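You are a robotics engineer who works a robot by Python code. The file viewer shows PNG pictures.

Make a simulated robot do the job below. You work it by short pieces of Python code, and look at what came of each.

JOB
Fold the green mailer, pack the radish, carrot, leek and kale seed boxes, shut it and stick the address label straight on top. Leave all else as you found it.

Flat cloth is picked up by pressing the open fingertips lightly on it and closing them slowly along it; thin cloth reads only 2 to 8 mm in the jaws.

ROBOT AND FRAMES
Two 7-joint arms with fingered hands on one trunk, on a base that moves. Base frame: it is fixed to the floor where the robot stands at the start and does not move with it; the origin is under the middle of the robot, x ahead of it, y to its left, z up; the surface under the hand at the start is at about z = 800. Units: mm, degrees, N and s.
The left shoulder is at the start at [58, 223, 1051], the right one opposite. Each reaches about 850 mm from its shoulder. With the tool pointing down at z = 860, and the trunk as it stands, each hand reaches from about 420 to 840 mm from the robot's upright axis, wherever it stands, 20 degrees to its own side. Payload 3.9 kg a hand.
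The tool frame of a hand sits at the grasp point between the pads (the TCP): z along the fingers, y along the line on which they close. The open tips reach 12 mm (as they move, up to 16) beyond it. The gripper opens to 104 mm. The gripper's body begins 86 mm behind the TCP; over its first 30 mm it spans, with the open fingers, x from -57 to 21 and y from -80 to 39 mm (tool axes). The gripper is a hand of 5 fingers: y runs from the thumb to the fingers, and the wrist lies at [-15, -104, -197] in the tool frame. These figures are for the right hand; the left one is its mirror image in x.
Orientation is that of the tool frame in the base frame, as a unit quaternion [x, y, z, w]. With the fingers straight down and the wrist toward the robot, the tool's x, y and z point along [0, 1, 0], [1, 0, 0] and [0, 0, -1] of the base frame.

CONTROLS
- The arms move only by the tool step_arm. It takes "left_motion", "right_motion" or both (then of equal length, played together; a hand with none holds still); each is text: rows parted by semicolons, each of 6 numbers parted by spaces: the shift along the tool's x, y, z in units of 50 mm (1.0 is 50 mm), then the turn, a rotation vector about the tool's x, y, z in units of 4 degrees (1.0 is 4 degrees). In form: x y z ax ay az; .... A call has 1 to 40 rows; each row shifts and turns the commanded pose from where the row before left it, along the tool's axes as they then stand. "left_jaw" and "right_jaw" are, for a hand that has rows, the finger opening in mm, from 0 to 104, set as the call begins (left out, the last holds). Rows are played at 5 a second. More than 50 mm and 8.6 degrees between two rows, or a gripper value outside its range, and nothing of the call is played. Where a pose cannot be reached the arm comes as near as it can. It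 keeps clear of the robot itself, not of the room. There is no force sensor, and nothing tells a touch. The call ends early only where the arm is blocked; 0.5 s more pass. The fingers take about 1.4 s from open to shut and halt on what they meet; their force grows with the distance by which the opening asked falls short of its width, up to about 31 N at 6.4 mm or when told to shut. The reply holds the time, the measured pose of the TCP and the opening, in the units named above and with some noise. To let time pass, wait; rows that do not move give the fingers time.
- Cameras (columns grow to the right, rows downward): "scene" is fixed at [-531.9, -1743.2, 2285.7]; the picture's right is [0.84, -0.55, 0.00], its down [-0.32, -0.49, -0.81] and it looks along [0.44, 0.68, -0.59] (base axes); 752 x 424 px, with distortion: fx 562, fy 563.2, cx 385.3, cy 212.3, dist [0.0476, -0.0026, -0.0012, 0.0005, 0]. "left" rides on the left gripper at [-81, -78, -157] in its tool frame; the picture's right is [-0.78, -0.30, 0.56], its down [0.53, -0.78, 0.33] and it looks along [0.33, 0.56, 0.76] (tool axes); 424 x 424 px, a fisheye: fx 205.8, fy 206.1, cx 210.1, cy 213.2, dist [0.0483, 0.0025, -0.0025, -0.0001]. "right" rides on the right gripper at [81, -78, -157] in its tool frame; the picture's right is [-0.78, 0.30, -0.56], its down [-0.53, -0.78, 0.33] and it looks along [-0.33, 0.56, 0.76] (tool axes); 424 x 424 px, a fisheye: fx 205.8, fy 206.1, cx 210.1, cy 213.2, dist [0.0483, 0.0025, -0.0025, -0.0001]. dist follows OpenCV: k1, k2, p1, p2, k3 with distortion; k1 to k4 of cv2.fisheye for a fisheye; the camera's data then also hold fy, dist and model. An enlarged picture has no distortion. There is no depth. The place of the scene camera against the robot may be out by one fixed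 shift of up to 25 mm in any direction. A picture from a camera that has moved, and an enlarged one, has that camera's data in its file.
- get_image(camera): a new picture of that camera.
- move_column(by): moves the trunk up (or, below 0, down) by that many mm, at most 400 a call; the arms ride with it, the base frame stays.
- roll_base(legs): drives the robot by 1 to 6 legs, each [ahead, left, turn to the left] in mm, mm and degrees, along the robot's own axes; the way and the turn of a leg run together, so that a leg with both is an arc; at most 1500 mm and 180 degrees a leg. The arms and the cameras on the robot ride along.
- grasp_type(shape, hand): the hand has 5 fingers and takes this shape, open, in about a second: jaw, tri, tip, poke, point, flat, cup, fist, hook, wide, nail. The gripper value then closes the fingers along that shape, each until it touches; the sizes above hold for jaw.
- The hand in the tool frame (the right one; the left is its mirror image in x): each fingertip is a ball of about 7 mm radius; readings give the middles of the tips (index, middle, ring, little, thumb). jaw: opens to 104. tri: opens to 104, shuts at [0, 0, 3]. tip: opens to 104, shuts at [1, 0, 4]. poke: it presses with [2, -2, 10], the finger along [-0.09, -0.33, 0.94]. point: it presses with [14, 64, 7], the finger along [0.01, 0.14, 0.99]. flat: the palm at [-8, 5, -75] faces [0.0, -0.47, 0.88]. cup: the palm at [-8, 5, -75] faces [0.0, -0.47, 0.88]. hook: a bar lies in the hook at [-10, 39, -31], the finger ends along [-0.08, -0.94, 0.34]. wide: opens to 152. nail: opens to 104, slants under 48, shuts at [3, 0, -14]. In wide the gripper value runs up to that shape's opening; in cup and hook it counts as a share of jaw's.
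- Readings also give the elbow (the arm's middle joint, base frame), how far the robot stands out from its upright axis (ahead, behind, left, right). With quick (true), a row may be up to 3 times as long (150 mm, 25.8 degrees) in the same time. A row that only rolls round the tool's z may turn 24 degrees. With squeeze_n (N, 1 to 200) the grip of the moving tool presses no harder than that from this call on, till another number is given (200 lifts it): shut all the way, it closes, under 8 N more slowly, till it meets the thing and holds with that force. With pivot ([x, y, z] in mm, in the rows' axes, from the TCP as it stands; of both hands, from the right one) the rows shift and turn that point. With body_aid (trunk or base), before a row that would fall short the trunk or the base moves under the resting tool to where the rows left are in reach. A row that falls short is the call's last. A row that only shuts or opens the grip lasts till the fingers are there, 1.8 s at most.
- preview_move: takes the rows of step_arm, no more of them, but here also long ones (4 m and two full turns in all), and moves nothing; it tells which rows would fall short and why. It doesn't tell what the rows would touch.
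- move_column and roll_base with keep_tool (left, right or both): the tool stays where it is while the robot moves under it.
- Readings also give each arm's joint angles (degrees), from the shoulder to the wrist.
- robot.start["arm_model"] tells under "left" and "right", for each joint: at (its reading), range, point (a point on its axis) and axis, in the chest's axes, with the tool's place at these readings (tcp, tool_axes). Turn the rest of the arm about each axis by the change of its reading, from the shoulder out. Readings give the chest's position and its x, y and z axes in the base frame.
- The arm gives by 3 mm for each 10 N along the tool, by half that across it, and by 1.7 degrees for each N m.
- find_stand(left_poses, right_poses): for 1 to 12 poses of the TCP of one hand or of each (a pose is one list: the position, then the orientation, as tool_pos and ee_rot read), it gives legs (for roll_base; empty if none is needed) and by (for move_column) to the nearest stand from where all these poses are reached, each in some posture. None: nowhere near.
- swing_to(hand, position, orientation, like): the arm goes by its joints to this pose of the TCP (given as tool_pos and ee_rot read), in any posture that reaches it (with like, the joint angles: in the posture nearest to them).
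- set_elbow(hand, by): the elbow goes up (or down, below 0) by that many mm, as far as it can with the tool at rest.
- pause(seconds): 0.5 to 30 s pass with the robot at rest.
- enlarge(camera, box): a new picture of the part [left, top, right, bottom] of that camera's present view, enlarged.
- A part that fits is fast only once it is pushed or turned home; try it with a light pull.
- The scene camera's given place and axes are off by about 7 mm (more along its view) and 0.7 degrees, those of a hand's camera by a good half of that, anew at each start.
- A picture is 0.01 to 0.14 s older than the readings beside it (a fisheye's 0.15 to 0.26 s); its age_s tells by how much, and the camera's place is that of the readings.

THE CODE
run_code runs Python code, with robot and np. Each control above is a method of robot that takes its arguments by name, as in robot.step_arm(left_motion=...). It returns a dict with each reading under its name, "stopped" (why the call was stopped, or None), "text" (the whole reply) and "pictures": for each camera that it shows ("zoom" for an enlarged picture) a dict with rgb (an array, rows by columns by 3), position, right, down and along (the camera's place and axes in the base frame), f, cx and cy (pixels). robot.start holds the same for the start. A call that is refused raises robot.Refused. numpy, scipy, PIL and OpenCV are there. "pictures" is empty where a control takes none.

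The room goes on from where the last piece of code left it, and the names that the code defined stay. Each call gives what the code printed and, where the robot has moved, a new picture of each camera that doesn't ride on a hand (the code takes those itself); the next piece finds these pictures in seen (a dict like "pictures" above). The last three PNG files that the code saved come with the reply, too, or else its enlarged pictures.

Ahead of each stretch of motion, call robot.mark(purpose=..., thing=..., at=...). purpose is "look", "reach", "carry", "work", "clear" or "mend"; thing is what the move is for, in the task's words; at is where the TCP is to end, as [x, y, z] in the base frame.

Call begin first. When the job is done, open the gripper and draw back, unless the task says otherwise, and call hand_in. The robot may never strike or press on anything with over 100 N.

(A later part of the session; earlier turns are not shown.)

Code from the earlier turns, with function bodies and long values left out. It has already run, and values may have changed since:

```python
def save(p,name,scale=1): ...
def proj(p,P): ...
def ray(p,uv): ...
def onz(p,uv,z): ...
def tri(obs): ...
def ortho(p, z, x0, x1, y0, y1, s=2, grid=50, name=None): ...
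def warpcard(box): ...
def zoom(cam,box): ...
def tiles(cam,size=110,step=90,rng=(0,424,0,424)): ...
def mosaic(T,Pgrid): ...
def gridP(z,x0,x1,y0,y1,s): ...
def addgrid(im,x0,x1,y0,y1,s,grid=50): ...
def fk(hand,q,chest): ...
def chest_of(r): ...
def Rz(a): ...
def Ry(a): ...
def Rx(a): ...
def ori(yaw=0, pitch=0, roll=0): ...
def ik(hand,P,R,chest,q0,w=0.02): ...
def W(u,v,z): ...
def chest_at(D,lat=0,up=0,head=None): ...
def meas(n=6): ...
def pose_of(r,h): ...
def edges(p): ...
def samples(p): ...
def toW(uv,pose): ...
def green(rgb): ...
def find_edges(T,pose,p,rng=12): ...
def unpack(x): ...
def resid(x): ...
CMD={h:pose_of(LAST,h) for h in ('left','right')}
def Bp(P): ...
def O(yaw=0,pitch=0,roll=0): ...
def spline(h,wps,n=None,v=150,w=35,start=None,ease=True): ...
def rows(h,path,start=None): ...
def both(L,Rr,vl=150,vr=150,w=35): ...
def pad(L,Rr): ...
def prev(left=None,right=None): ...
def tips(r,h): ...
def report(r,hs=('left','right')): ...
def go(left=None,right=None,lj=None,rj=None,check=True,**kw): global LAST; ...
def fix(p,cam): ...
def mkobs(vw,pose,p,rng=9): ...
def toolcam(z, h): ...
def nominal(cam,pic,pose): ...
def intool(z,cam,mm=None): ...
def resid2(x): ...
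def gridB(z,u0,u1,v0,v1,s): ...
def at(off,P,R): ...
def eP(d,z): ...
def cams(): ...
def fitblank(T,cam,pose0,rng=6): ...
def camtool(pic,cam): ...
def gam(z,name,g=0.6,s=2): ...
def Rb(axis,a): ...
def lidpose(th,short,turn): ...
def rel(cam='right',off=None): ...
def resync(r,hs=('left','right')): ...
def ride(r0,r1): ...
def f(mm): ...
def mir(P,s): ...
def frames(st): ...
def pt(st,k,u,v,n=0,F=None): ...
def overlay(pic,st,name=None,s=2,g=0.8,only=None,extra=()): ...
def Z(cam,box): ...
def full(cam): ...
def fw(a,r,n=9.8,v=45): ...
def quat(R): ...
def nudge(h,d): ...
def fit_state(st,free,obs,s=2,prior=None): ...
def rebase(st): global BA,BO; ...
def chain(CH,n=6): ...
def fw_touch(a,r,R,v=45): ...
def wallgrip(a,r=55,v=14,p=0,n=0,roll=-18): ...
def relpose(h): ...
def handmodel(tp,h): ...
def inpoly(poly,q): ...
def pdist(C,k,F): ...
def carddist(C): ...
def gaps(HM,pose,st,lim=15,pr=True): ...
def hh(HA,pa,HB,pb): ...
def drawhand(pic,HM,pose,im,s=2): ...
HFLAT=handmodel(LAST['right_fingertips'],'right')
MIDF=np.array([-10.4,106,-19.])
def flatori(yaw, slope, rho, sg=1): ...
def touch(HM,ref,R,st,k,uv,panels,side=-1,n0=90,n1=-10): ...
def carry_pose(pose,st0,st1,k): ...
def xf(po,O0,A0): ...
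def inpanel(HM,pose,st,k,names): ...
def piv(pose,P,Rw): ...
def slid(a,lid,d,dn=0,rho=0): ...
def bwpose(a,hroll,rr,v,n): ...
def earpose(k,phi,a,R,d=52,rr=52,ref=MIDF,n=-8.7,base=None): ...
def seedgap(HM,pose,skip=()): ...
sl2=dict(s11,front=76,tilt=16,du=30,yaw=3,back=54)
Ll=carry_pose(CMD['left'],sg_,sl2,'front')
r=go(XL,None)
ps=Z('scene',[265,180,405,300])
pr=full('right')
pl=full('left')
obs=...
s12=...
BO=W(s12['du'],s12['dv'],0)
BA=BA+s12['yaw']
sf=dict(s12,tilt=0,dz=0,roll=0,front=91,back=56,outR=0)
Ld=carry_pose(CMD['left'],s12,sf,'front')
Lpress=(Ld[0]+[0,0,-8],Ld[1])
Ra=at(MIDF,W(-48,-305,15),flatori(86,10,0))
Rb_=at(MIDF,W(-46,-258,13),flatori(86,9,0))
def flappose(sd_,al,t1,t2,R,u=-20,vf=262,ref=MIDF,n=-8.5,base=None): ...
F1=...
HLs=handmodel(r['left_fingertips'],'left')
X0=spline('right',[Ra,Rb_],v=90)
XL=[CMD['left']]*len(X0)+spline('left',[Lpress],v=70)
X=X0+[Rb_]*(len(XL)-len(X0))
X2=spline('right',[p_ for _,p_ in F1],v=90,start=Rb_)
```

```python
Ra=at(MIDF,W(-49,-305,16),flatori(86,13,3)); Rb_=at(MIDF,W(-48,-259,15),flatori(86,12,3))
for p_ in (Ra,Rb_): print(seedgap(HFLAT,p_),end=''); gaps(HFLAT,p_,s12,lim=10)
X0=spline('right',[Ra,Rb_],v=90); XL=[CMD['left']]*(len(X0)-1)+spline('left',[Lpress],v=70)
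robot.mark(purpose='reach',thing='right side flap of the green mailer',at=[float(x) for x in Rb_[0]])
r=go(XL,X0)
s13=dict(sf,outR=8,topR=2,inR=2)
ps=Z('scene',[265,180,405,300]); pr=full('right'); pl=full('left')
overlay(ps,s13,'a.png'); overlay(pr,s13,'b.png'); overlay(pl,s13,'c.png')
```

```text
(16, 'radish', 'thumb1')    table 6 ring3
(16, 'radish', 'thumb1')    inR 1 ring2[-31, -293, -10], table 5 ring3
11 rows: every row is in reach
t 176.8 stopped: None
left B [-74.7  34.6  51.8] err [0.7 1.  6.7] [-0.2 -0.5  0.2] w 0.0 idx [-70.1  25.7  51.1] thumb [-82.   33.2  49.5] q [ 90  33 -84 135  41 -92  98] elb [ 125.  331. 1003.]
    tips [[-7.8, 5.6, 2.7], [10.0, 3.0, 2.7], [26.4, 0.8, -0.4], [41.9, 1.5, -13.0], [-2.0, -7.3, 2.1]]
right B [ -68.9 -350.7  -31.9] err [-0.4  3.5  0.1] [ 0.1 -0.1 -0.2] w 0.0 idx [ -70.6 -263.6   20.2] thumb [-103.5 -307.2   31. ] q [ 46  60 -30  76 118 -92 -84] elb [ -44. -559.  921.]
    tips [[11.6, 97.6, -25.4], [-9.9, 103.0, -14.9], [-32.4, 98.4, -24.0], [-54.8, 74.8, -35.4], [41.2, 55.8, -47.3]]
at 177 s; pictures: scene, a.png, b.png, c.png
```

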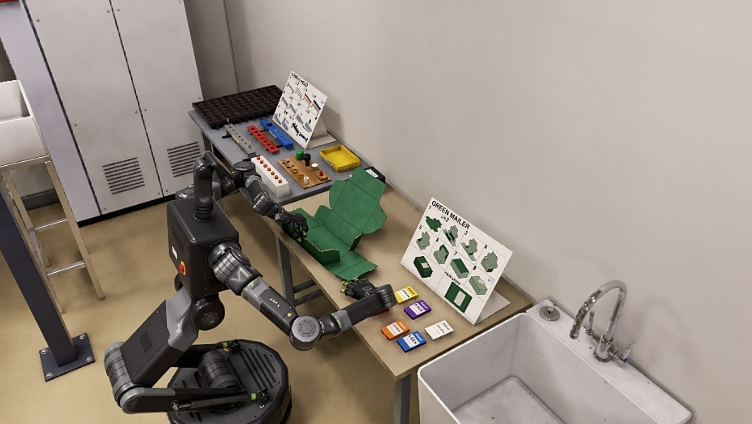

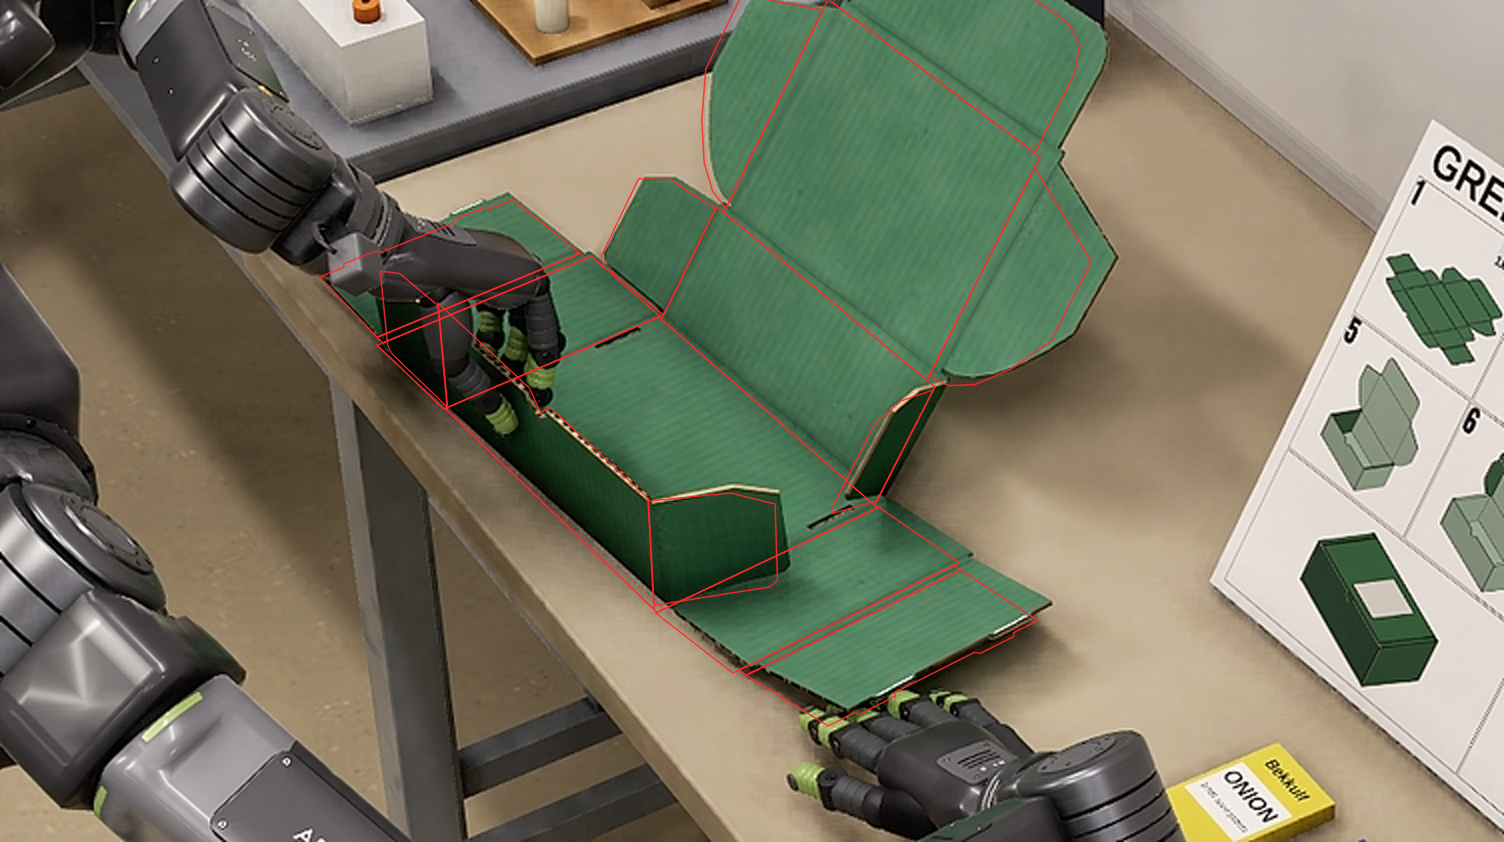

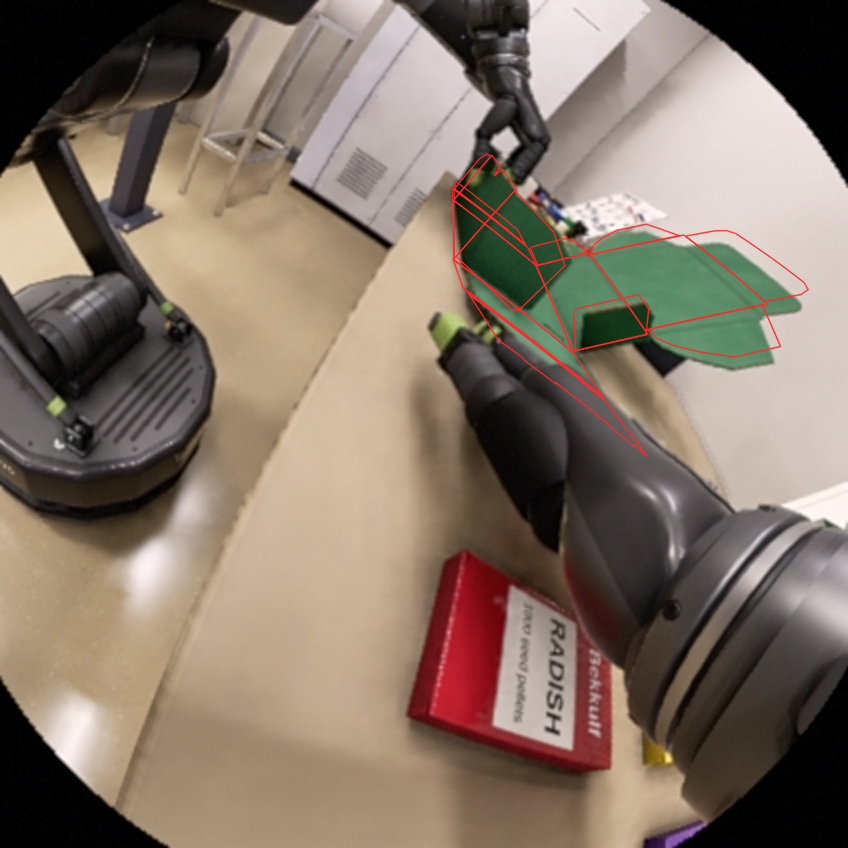

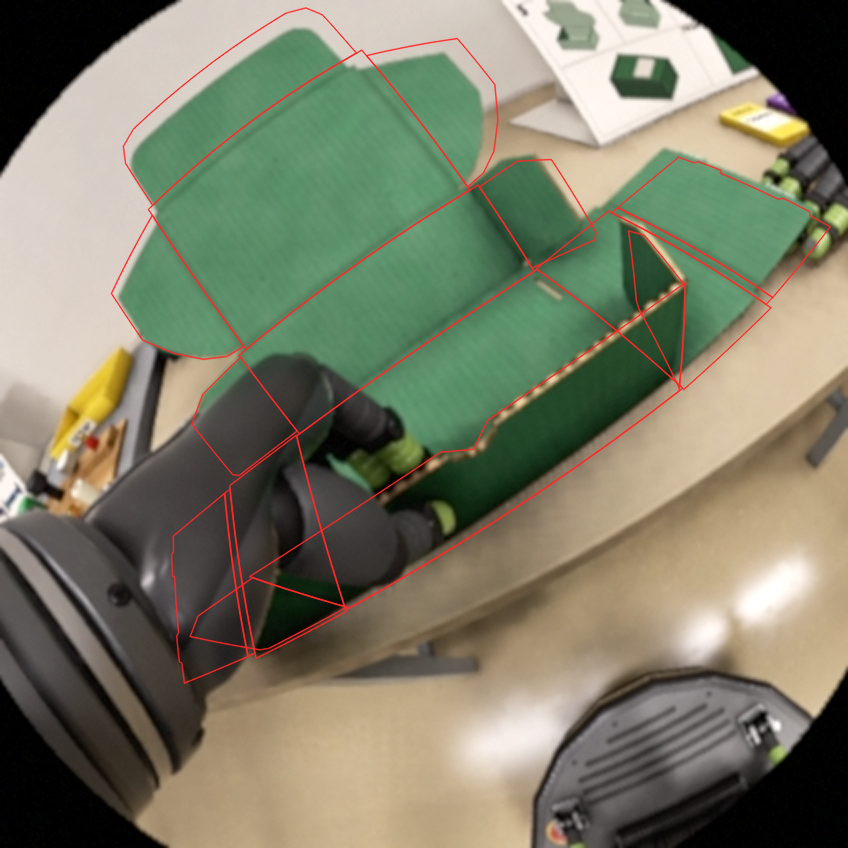

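```python
obs=[(ps,'base',(25,111.6),(596,346)),(ps,'base',(56.5,111.6),(639,329)),(ps,'base',(25,-111.6),(809,526)),(ps,'base',(56.5,-111.6),(853,508)),
 (ps,'inR',(71,-285.2),(1052,602)),(ps,'inR',(-71,-285.2),(846,708)),(ps,'lid',(308,-107.7),(1062,150)),(ps,'lid',(158,-107.7),(941,374)),(ps,'ebR',(140,-187.5),(893,408)),(ps,'ebR',(84,-187.5),(847,494)),(ps,'efR',(-140,-187.5),(779,491)),(ps,'efR',(-84,-187.5),(789,569)),(ps,'front',(-158,-115.6),(651,500)),(ps,'inL',(71,285.2),(509,193)),(ps,'outR',(78,-199.7),(972,553)),
 (pl,'ebR',(140,-187.5),(535,155)),(pl,'efR',(-140,-187.5),(620,222)),(pl,'front',(-158,-115.6),(683,283)),(pl,'inR',(71,-285.2),(663,149)),(pl,'inR',(-71,-285.2),(812,216)),(pl,'front',(-158,-11),(491,418))]
s13=fit_state(s13,['du','dv','dz','yaw','tilt','roll','front','back','lid','ebR','efR','outR','topR'],obs)
overlay(ps,s13,'a.png')
```

```text
{'du': 6.7, 'dv': 1.3, 'dz': 0.5, 'yaw': 1.4, 'tilt': -0.6, 'roll': 0.4, 'front': 86.0, 'back': 51.9, 'lid': 0.2, 'ebR': 65.0, 'efR': 67.7, 'outR': 7.0, 'topR': 7.4} res [ 0.9  0.4  0.4 -1.1 -0.1  1.  -0.5 -1.2 -0.5 -0.8  0.4  1.3 -0.3  0.9
 -0.5 -1.2  0.2  1.2  0.1 -0.1  0.1  1.5 -0.  -1.9  0.9  0.1  0.   0.3
 -0.2  0.2 -1.3  0.1  0.4  0.4 -0.3 -0.6 -0.2  1.   1.5 -1.3 -0.   0.9]
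at 177 s; pictures: a.png
```

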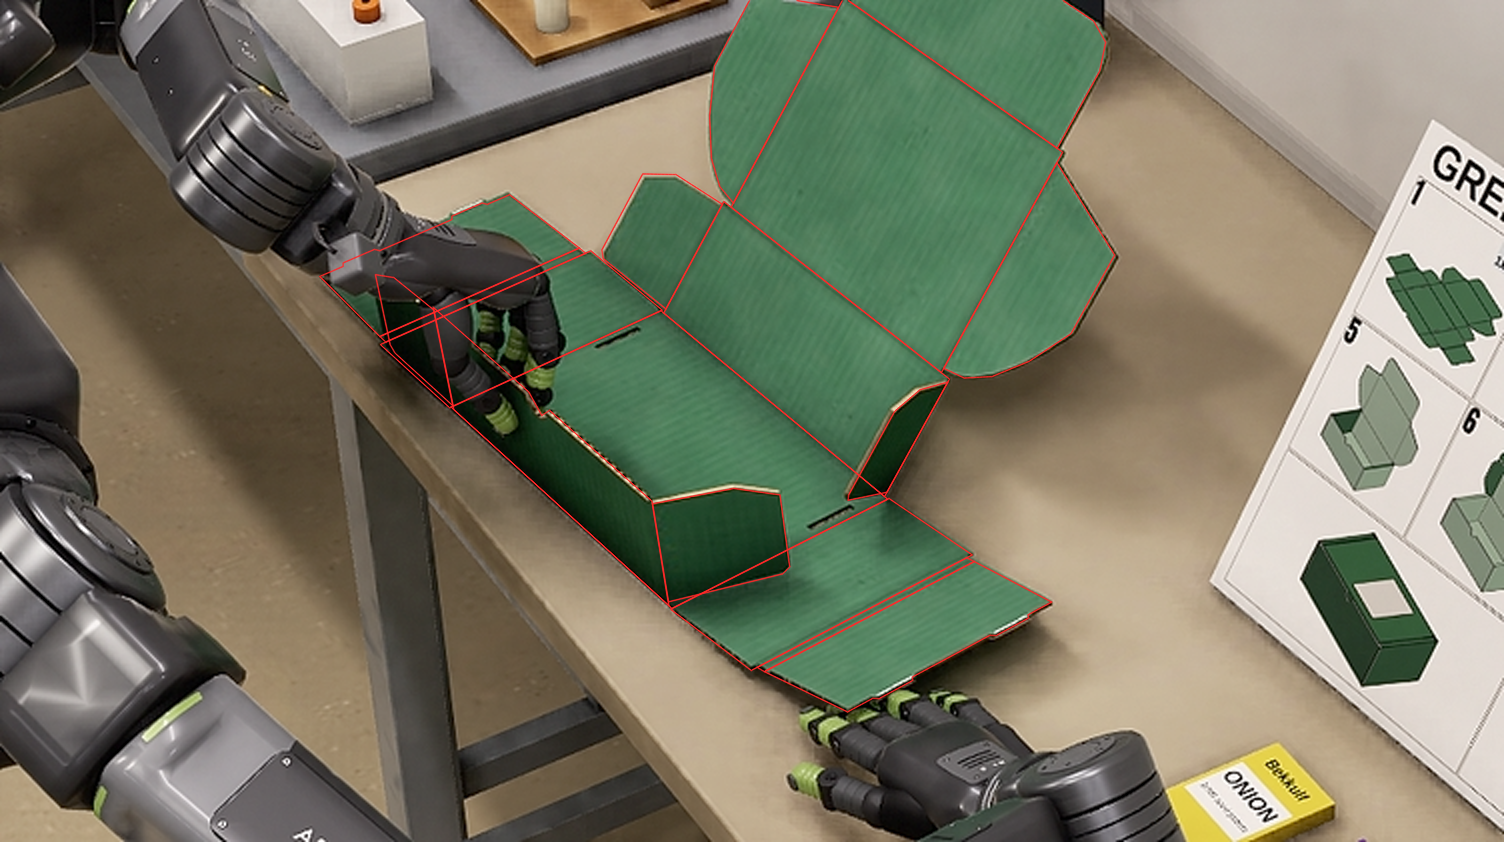

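```python
BO=W(s13['du'],s13['dv'],0); BA=BA+s13['yaw']; s13.update(du=0,dv=0,yaw=0,dz=0,tilt=0,roll=0); print(BO,BA)
sf=dict(s13,front=91)
F1=[flappose('R',al,t/2,t/2,flatori(y,sl_,0),u=u,vf=vf) for al,t,y,sl_,u,vf in ((18,16,86,11,-52,255),(35,27,87,11,-42,254),(52,36,88,13,-30,254),(70,41,89,21,-20,255),(88,45,90,32,-15,256))]
for st_,p_ in F1: print(st_['outR'],Bp(p_[0]+p_[1]@MIDF).round(),hh(HLs,CMD['left'],HFLAT,p_),seedgap(HFLAT,p_),end=''); gaps(HFLAT,p_,st_,lim=10)
X=spline('right',[p_ for _,p_ in F1],v=75)
L0=CMD['left']; La=carry_pose(L0,s13,dict(s13,front=78),'front'); Lb=carry_pose(L0,s13,dict(s13,front=91),'front')
n=len(X); XL=spline('left',[La],n=4)+[La]*(n-9)+spline('left',[Lb],n=5,start=La); print(n)
robot.mark(purpose='work',thing='right side wall of the green mailer',at=[float(x) for x in X[-1][0]])
r=go(XL,X)
s14=F1[-1][0]
ps=Z('scene',[265,170,405,290]); pr=full('right'); pl=full('left')
overlay(ps,s14,'a.png'); overlay(pr,s14,'b.png'); overlay(pl,s14,'c.png')
```

```text
[286.71769722 -55.61087203 799.4       ] 5.969663972832377
18 [ -52. -247.   50.] (262, 'index2', 'middle3') (49, 'radish', 'thumb1')    inR -0 middle3[-52, -255, -9]
35 [ -42. -219.   91.] (235, 'index1', 'middle3') (96, 'radish', 'thumb1')    inR -0 middle3[-42, -254, -8]
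52 [ -30. -181.  119.] (199, 'index1', 'middle3') (143, 'radish', 'wrist')    inR -0 middle3[-30, -254, -9]
70 [ -20. -137.  133.] (158, 'index1', 'middle3') (200, 'radish', 'wrist')    inR -0 middle3[-20, -255, -8]
88 [-15. -92. 131.] (115, 'index1', 'middle3') (257, 'radish', 'thumb1')    inR -0 middle3[-15, -256, -8]
19
19 rows: every row is in reach
t 181.2 stopped: None
left B [-78.3  34.3  50.9] err [-0.8  0.   5.6] [-0.3 -0.4  0.2] w 0.0 idx [-75.5  27.3  48.7] thumb [-87.1  34.2  48.5] q [ 90  33 -82 132  48 -89  96] elb [ 119.  332. 1005.]
    tips [[-6.0, 3.8, 3.4], [11.3, 2.4, 2.6], [26.4, 0.8, -0.4], [41.9, 1.5, -13.0], [-1.0, -8.7, 2.7]]
right B [ -21.9 -196.9  121.5] err [3.5 1.9 1.9] [ 0.3 -0.  -0.5] w 0.0 idx [-33.1 -99.  139.6] thumb [ -62.7 -137.9  165.2] q [  79   42  -44   90  100 -101  -48] elb [  86. -484.  974.]
    tips [[12.0, 96.5, -24.2], [-10.9, 105.2, -17.6], [-31.8, 95.2, -20.3], [-54.8, 74.8, -35.4], [41.2, 55.8, -47.3]]
at 181 s; pictures: scene, a.png, b.png, c.png
```

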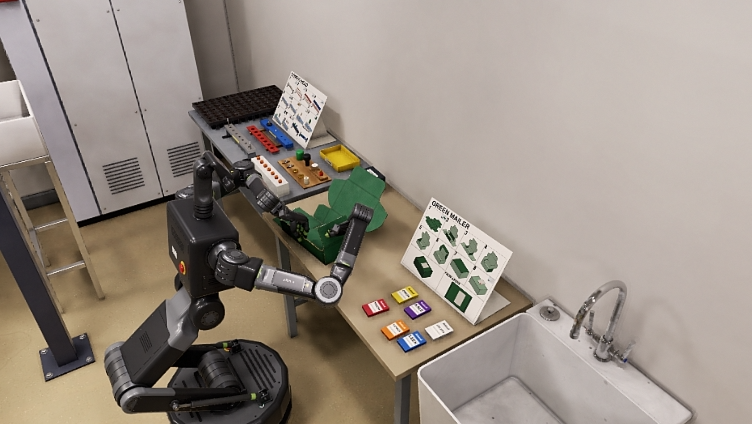

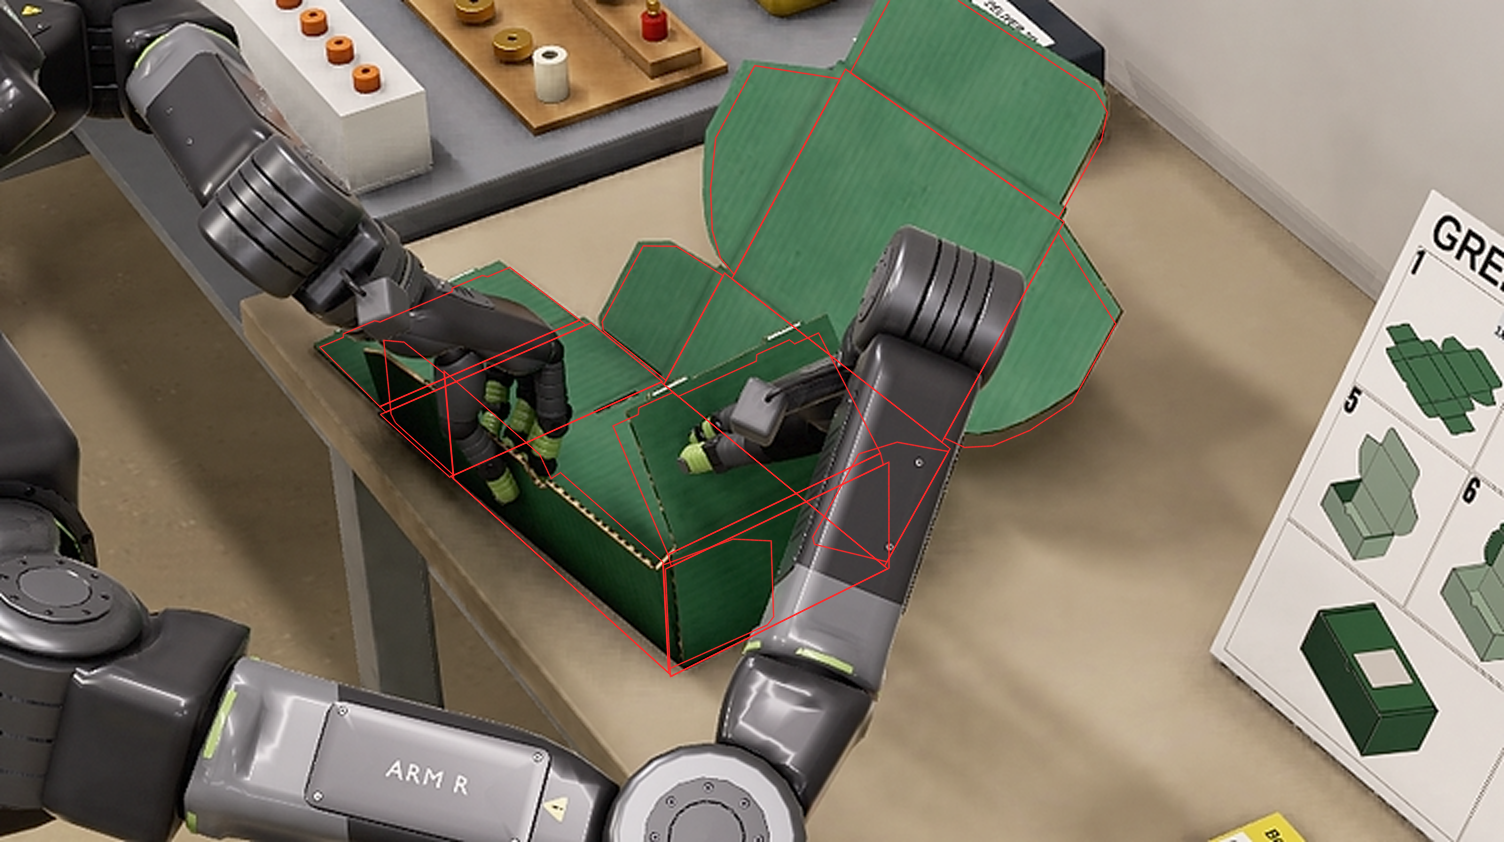

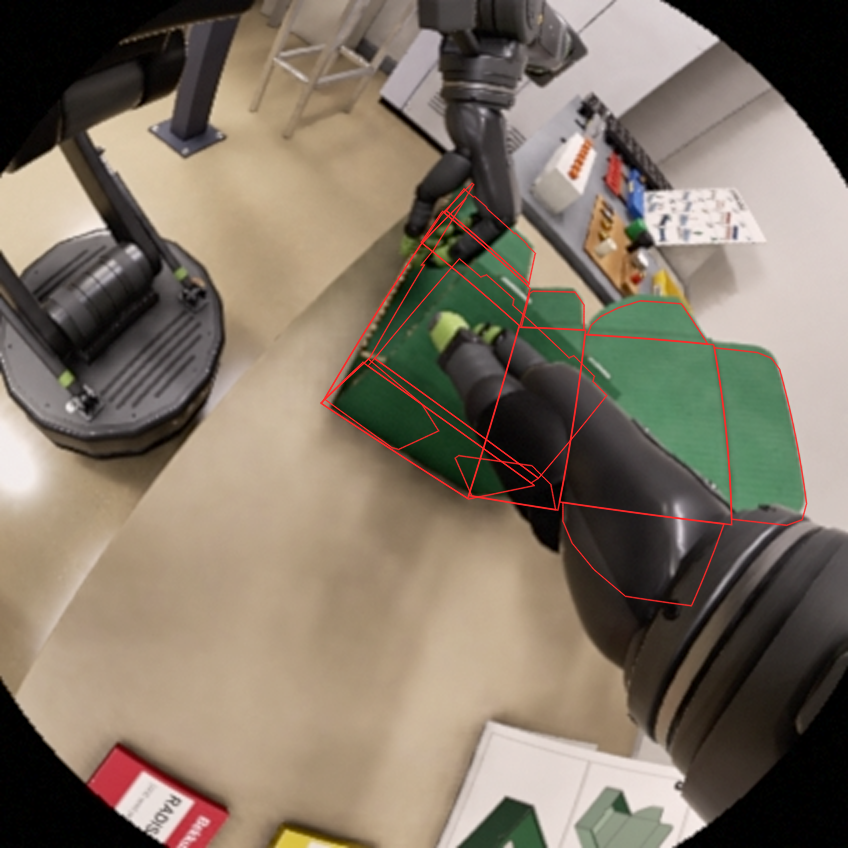

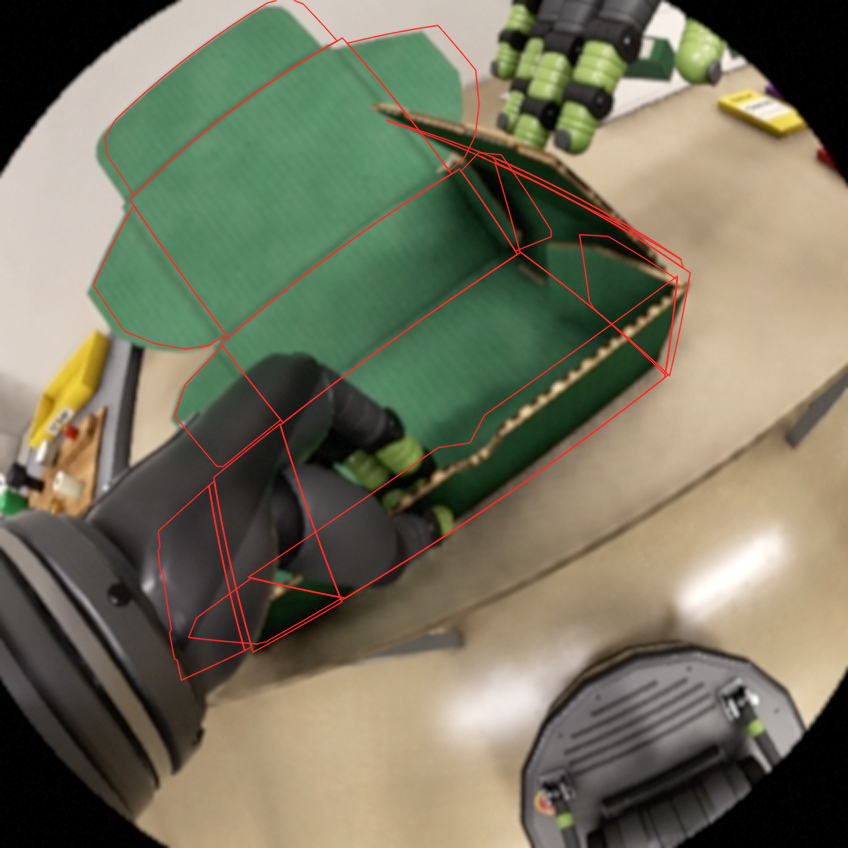

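```python
pz=Z('left',[180,40,360,220]); save(pz,'a.png',2)
pz2=Z('scene',[305,215,355,265]); save(pz2,'b.png',2)
print(pz['rgb'].shape,pz2['rgb'].shape)
```

```text
(424, 424, 3) (421, 752, 3)
at 181 s; pictures: a.png, b.png
```

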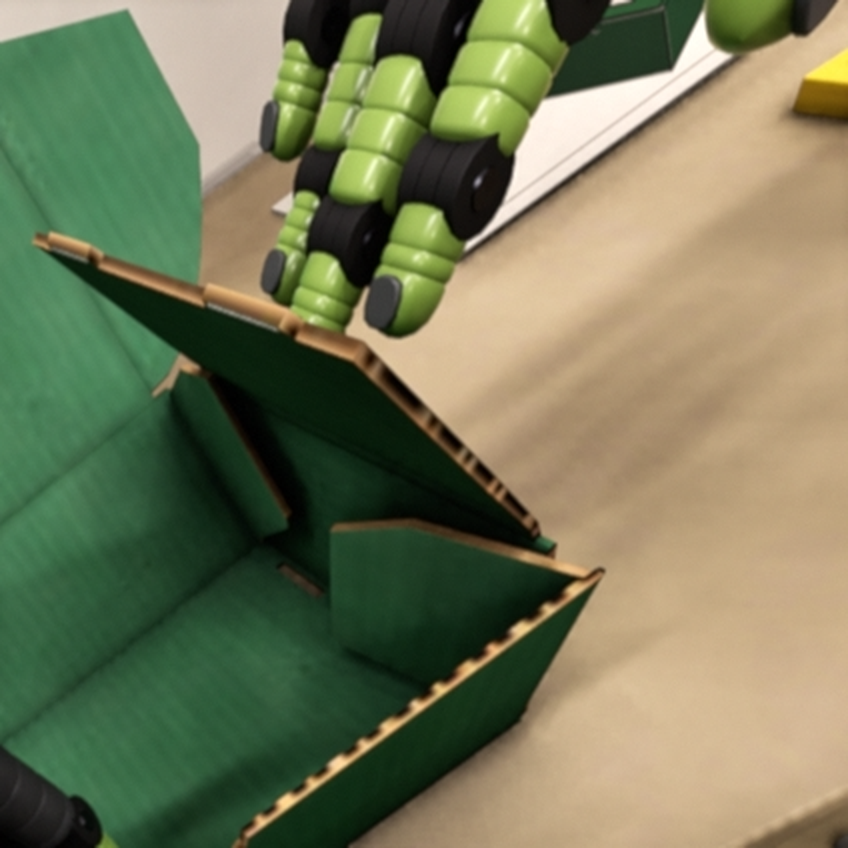

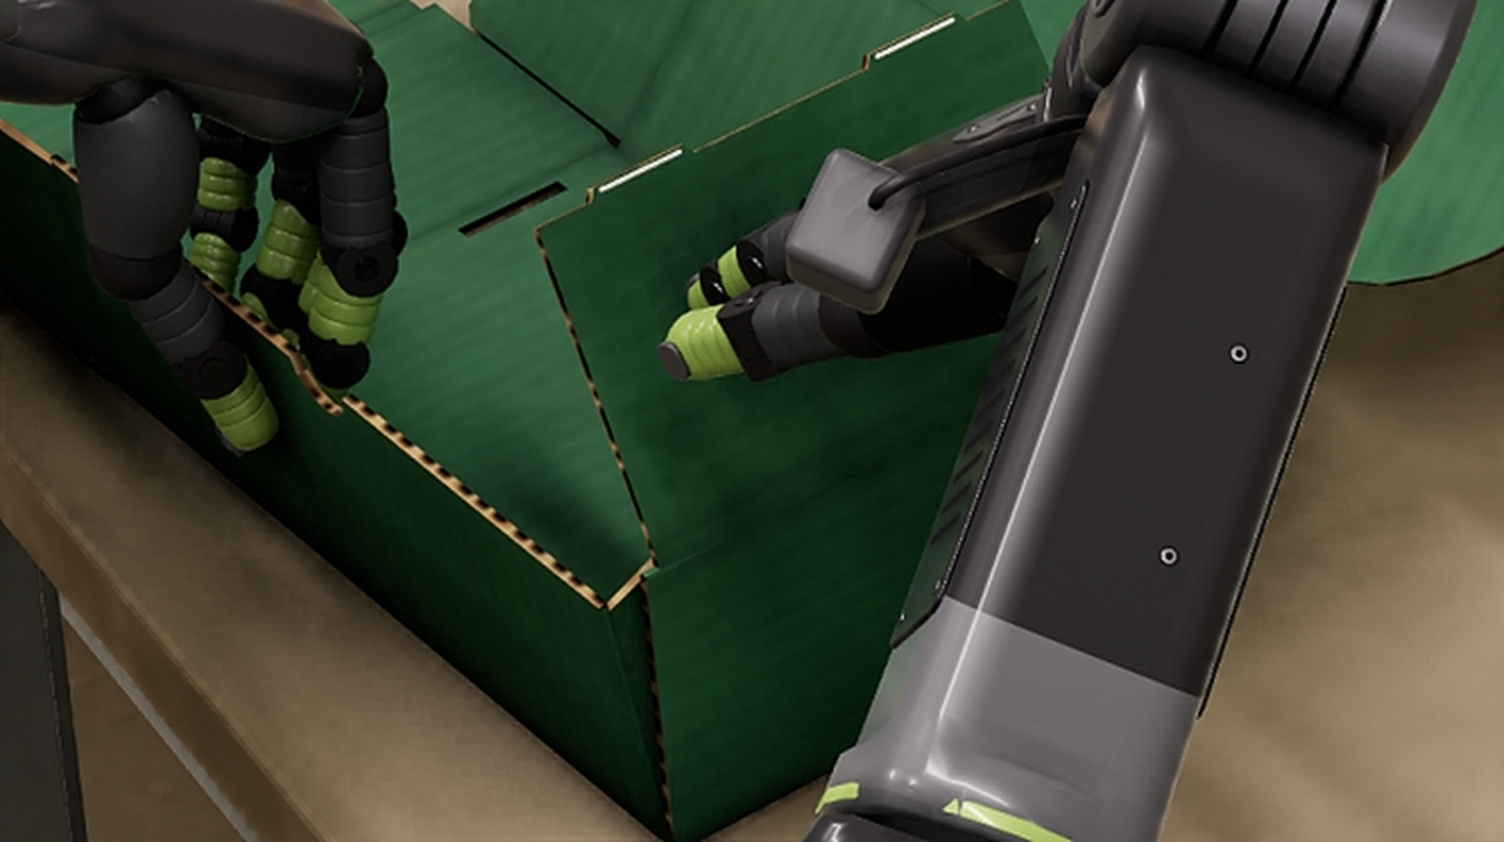

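```python
obs=[(pz2,'base',(25,111.6),(461,233)),(pz2,'base',(56.5,111.6),(564,185)),(pz2,'inR',(-71,-285.2),(538,232)),(pz2,'inR',(-74,-207),(655,560)),(pz2,'outR',(-78,-199.7),(646,578)),(pz2,'front',(-158,-115.6),(605,606)),(pz2,'front',(-158,-11),(345,400)),(pz2,'base',(77,118.7),(618,145)),
(ps,'inR',(71,-285.2),(828,315)),(ps,'lid',(308,-107.7),(1066,207)),(ps,'inL',(71,285.2),(499,262)),(ps,'inL',(-71,285.2),(313,346)),(ps,'base',(-77,-118.7),(682,667)),(ps,'ebL',(140,187.5),(639,241)),
(pz,'inR',(71,-285.2),(37,242)),(pz,'inR',(-71,-285.2),(360,350)),(pz,'inR',(-74,-207),(537,530)),(pz,'outR',(-78,-199.7),(553,548)),(pz,'front',(-158,-115.6),(601,572)),(pz,'efR',(-140,-187.5),(333,527)),(pz,'efR',(-153,-162),(412,522)),(pz,'ebR',(140,-187.5),(210,378)),(pz,'ebR',(84,-187.5),(289,514)),(pz,'base',(56.5,-111.6),(282,566)),(pz,'front',(-158,-11),(243,835))]
s14=fit_state(s14,['du','dv','dz','yaw','tilt','roll','front','back','lid','ebR','efR','outR','topR','inR'],obs)
overlay(pz,s14,'a.png'); overlay(pz2,s14,'b.png')
```

```text
{'du': 5.3, 'dv': 2.5, 'dz': 0.4, 'yaw': 1.8, 'tilt': 0.0, 'roll': 0.2, 'front': 79.8, 'back': 51.5, 'lid': 0.7, 'ebR': 98.0, 'efR': 107.0, 'outR': 92.1, 'topR': 21.0, 'inR': 10.1} res [ 1.1  0.2  0.1  0.4 -0.1  0.4 -1.  -3.3 -0.2  0.4 -0.4  0.2  0.2 -1.1
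 -1.6 -0.3 -0.2  0.9 -0.6  1.6  0.9  0.7  0.6 -0.   1.3  0.6 -1.7 -0.5
  1.  -0.7  0.2  1.1 -0.8 -1.2  0.1 -0.4 -0.4 -0.3  1.1  0.8  1.6  1.2
 -0.4 -1.1 -0.3  0.3 -2.   0.4 -0.1 -1.1]
at 181 s; pictures: a.png, b.png
```

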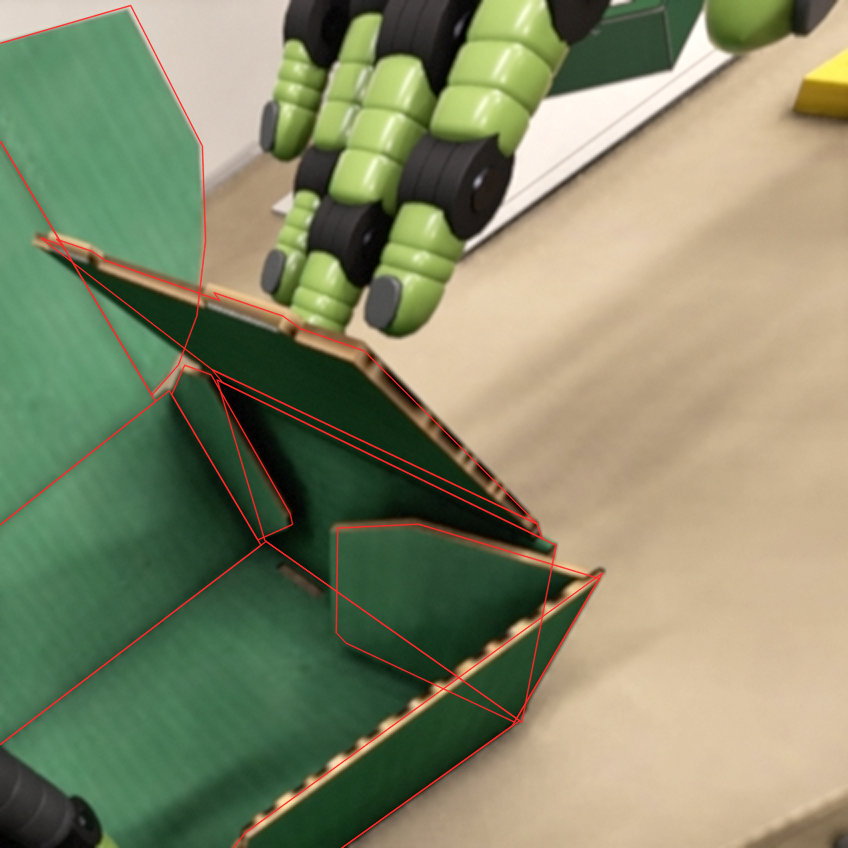

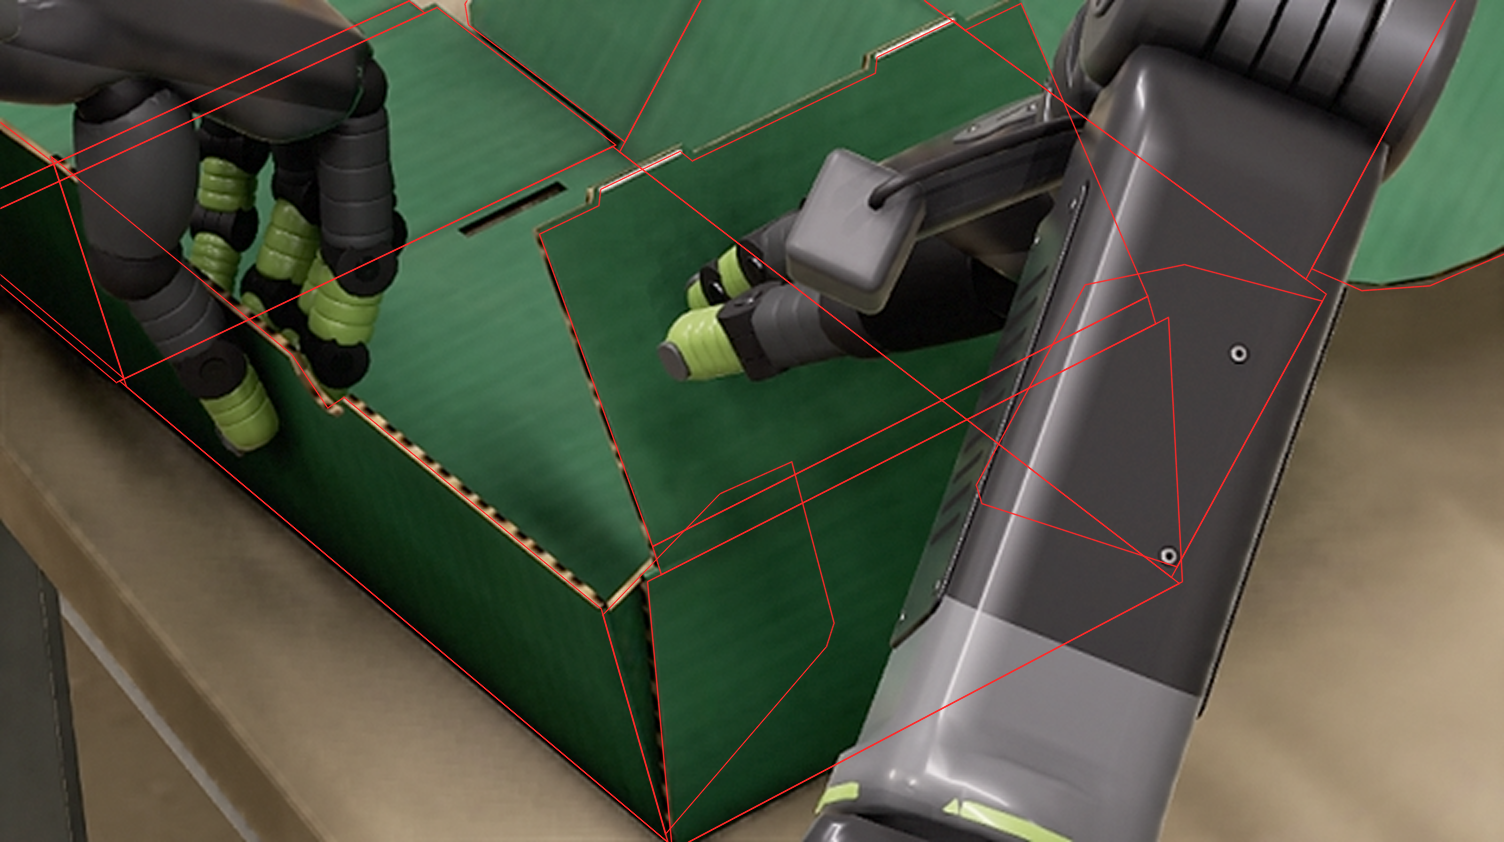

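```python
BO=W(s14['du'],s14['dv'],0); BA=BA+s14['yaw']; s14.update(du=0,dv=0,yaw=0,dz=0,tilt=0,roll=0); print(BO,BA)
print(inpanel(HFLAT,pose_of(r,'right'),s14,'inR',['middle3']))
F2=[flappose('R',al,t*.55,t*.45,flatori(89,sl_,0),u=-12,vf=vf,base=s14) for al,t,sl_,vf in ((92,52,40,256),(92,74,48,257),(92,96,55,258))]
for st_,p_ in F2: print(Bp(p_[0]+p_[1]@MIDF).round(),hh(HLs,CMD['left'],HFLAT,p_),end=''); gaps(HFLAT,p_,st_,lim=10)
X=spline('right',[p_ for _,p_ in F2],v=50,w=22)
robot.mark(purpose='work',thing='right inner wall of the green mailer',at=[float(x) for x in X[-1][0]])
r=go(None,X)
s15=F2[-1][0]
ps=Z('scene',[295,205,365,270]); pr=full('right'); pl=Z('left',[180,40,360,220])
overlay(ps,s15,'a.png'); overlay(pr,s15,'b.png'); overlay(pl,s15,'c.png')
```

```text
[291.68900277 -52.56219234 799.4       ] 7.779558913595537
{'middle3': ([-19, -257, -23], [-19, -256, -7])}
[-12. -78. 125.] (100, 'index1', 'middle3')    inR -0 middle3[-12, -256, -9]
[-12. -64. 109.] (87, 'index1', 'middle3')    inR -0 middle3[-12, -257, -8]
[-12. -58.  88.] (82, 'index1', 'middle3')    inR -0 middle3[-12, -258, -8]
7 rows: every row is in reach
t 183.1 stopped: None
left B [-83.1  35.   51.2] err [-1.4  0.6  5.9] [-0.4 -0.5  0.2] w 0.0 idx [-80.6  27.9  49.1] thumb [-92.4  36.   48.7] q [ 91  33 -83 132  48 -89  96] elb [ 124.  334. 1008.]
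    tips [[-6.0, 3.8, 3.4], [11.3, 2.4, 2.6], [27.1, 0.2, -0.6], [41.9, 1.5, -13.0], [-0.3, -9.3, 2.6]]
right B [ -22.1 -157.1  123.8] err [2.1 4.1 4.4] [ 1.5 -0.3 -0.3] w 0.0 idx [-31.6 -59.3 104. ] thumb [-61.7 -85.4 142.2] q [  97   33  -68   89   94 -101  -39] elb [ 128. -440. 1044.]
    tips [[12.0, 96.5, -24.2], [-10.6, 108.6, -23.0], [-31.8, 95.2, -20.3], [-54.8, 74.8, -35.4], [41.2, 55.8, -47.3]]
at 184 s; pictures: scene, a.png, b.png, c.png
```

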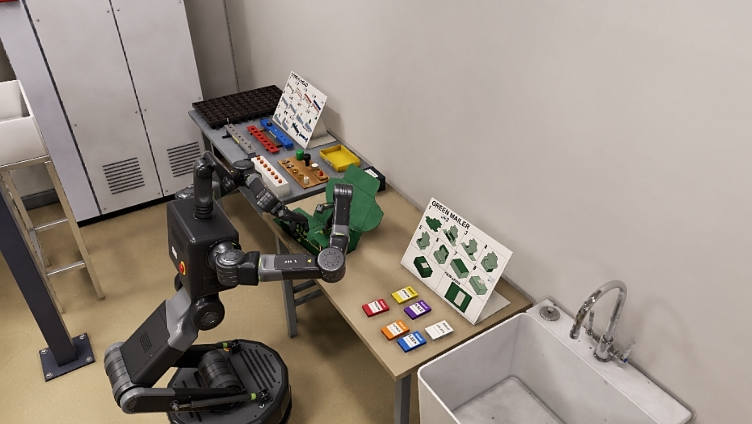

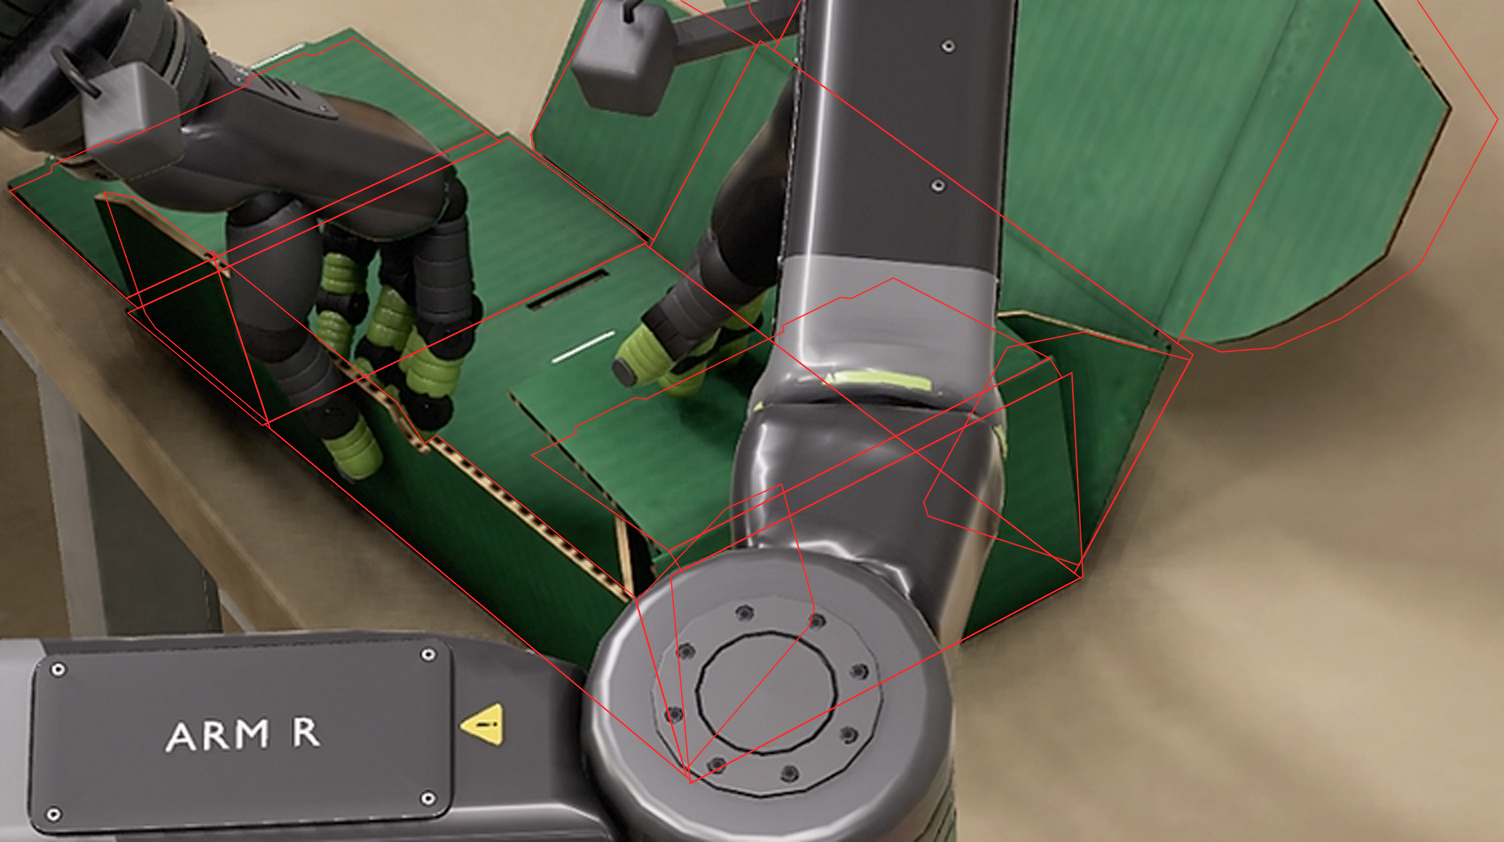

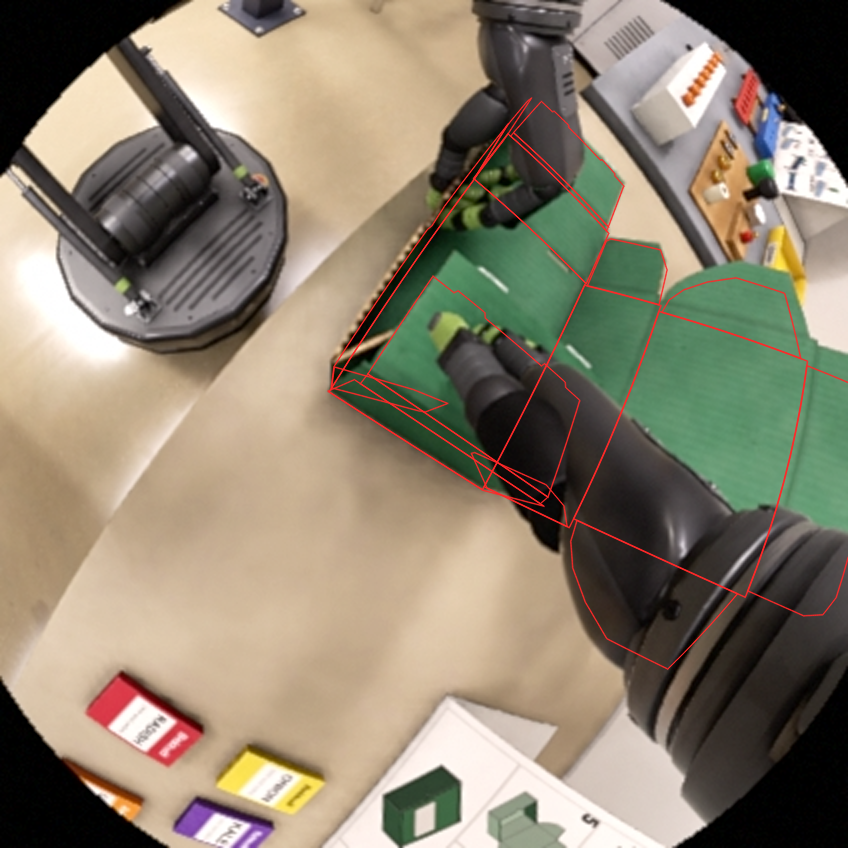

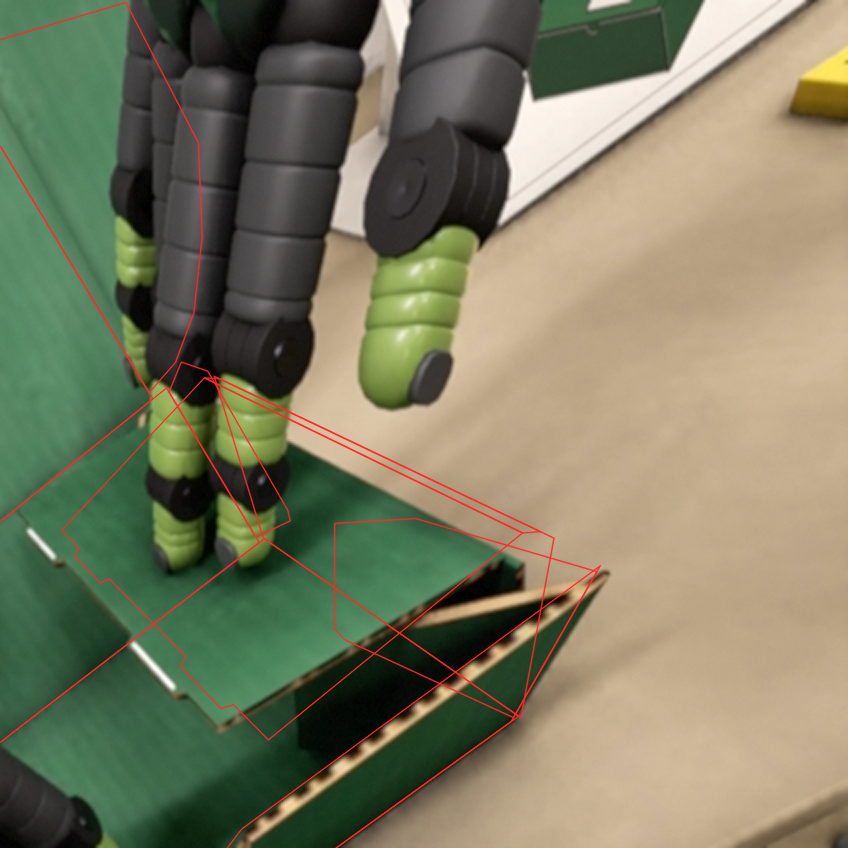

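```python
obs=[(ps,'base',(25,111.6),(529,305)),(ps,'base',(56.5,111.6),(606,272)),(ps,'inR',(-71,-285.2),(511,396)),(ps,'front',(-158,-115.6),(631,598)),(ps,'front',(-158,-11),(436,438)),(ps,'base',(77,118.7),(651,243)),(ps,'base',(77,-118.7),(1081,577)),(ps,'inL',(71,285.2),(352,29)),(ps,'inL',(-71,285.2),(7,186)),(ps,'dustR',(276.5,-179.2),(1451,106)),(ps,'back',(158,-115.6),(1170,347)),(ps,'ebR',(153,-162),(1018,313)),(ps,'outR',(78,-199.7),(1040,340)),
(pl,'inR',(71,-285.2),(18,512)),(pl,'inR',(-71,-285.2),(219,728)),(pl,'inR',(-74,-207),(503,560)),(pl,'outR',(-78,-199.7),(523,565)),(pl,'front',(-158,-115.6),(606,574)),(pl,'efR',(-153,-162),(418,622)),(pl,'efR',(-84,-187.5),(300,747)),(pl,'front',(-158,-11),(248,838)),(pr,'inR',(-71,-285.2),(455,251))]
s15=fit_state(dict(s15,efR=130,outR=100),['du','dv','yaw','front','back','lid','ebR','efR','outR','topR','inR'],obs)
overlay(pl,s15,'a.png'); overlay(ps,s15,'b.png')
for k,uv in (('ebR',(153,-162)),('ebR',(140,-187.5)),('efR',(-153,-162)),('efR',(-140,-187.5))):
    X_=pt(s15,k,*uv,0); print(k,Bp(X_).round(1),pdist(X_[None],'inR',frames(s15)))
```

```text
{'du': -0.2, 'dv': -0.2, 'yaw': 0.0, 'front': 77.6, 'back': 61.0, 'lid': -4.2, 'ebR': 132.3, 'efR': 148.8, 'outR': 99.6, 'topR': 32.5, 'inR': 42.5} res [ 0.5  2.2  0.2  1.  -0.8 -0.1 -0.9  1.1 -1.9  0.6 -2.6 -0.3 -0.4 -0.3
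  0.1  2.7  0.3  1.3 -0.1  0.5 -2.   0.9  1.8  0.2  2.8  6.   0.4 -1.2
  0.7 -0.6 -3.9 -0.4 -2.3  1.5  1.3 -0.9 -5.8  1.7  1.  -0.4  0.2 -0.5
 -1.7  2.4]
ebR [ 83.7 -84.5  85. ] (array([9.73132325]), array([[  83.87763864, -222.59134211,    3.63527162]]))
ebR [ 60.9 -67.4  82.8] (array([6.09401866]), array([[  61.07973678, -239.47325896,    7.44401866]]))
efR [-70.1 -76.2  81.3] (array([6.7742164]), array([[ -69.87130589, -230.66833156,    8.1242164 ]]))
efR [-54.4 -54.3  71.4] (array([18.62585829]), array([[ -54.17892354, -251.46587279,   19.97585829]]))
at 184 s; pictures: a.png, b.png
```

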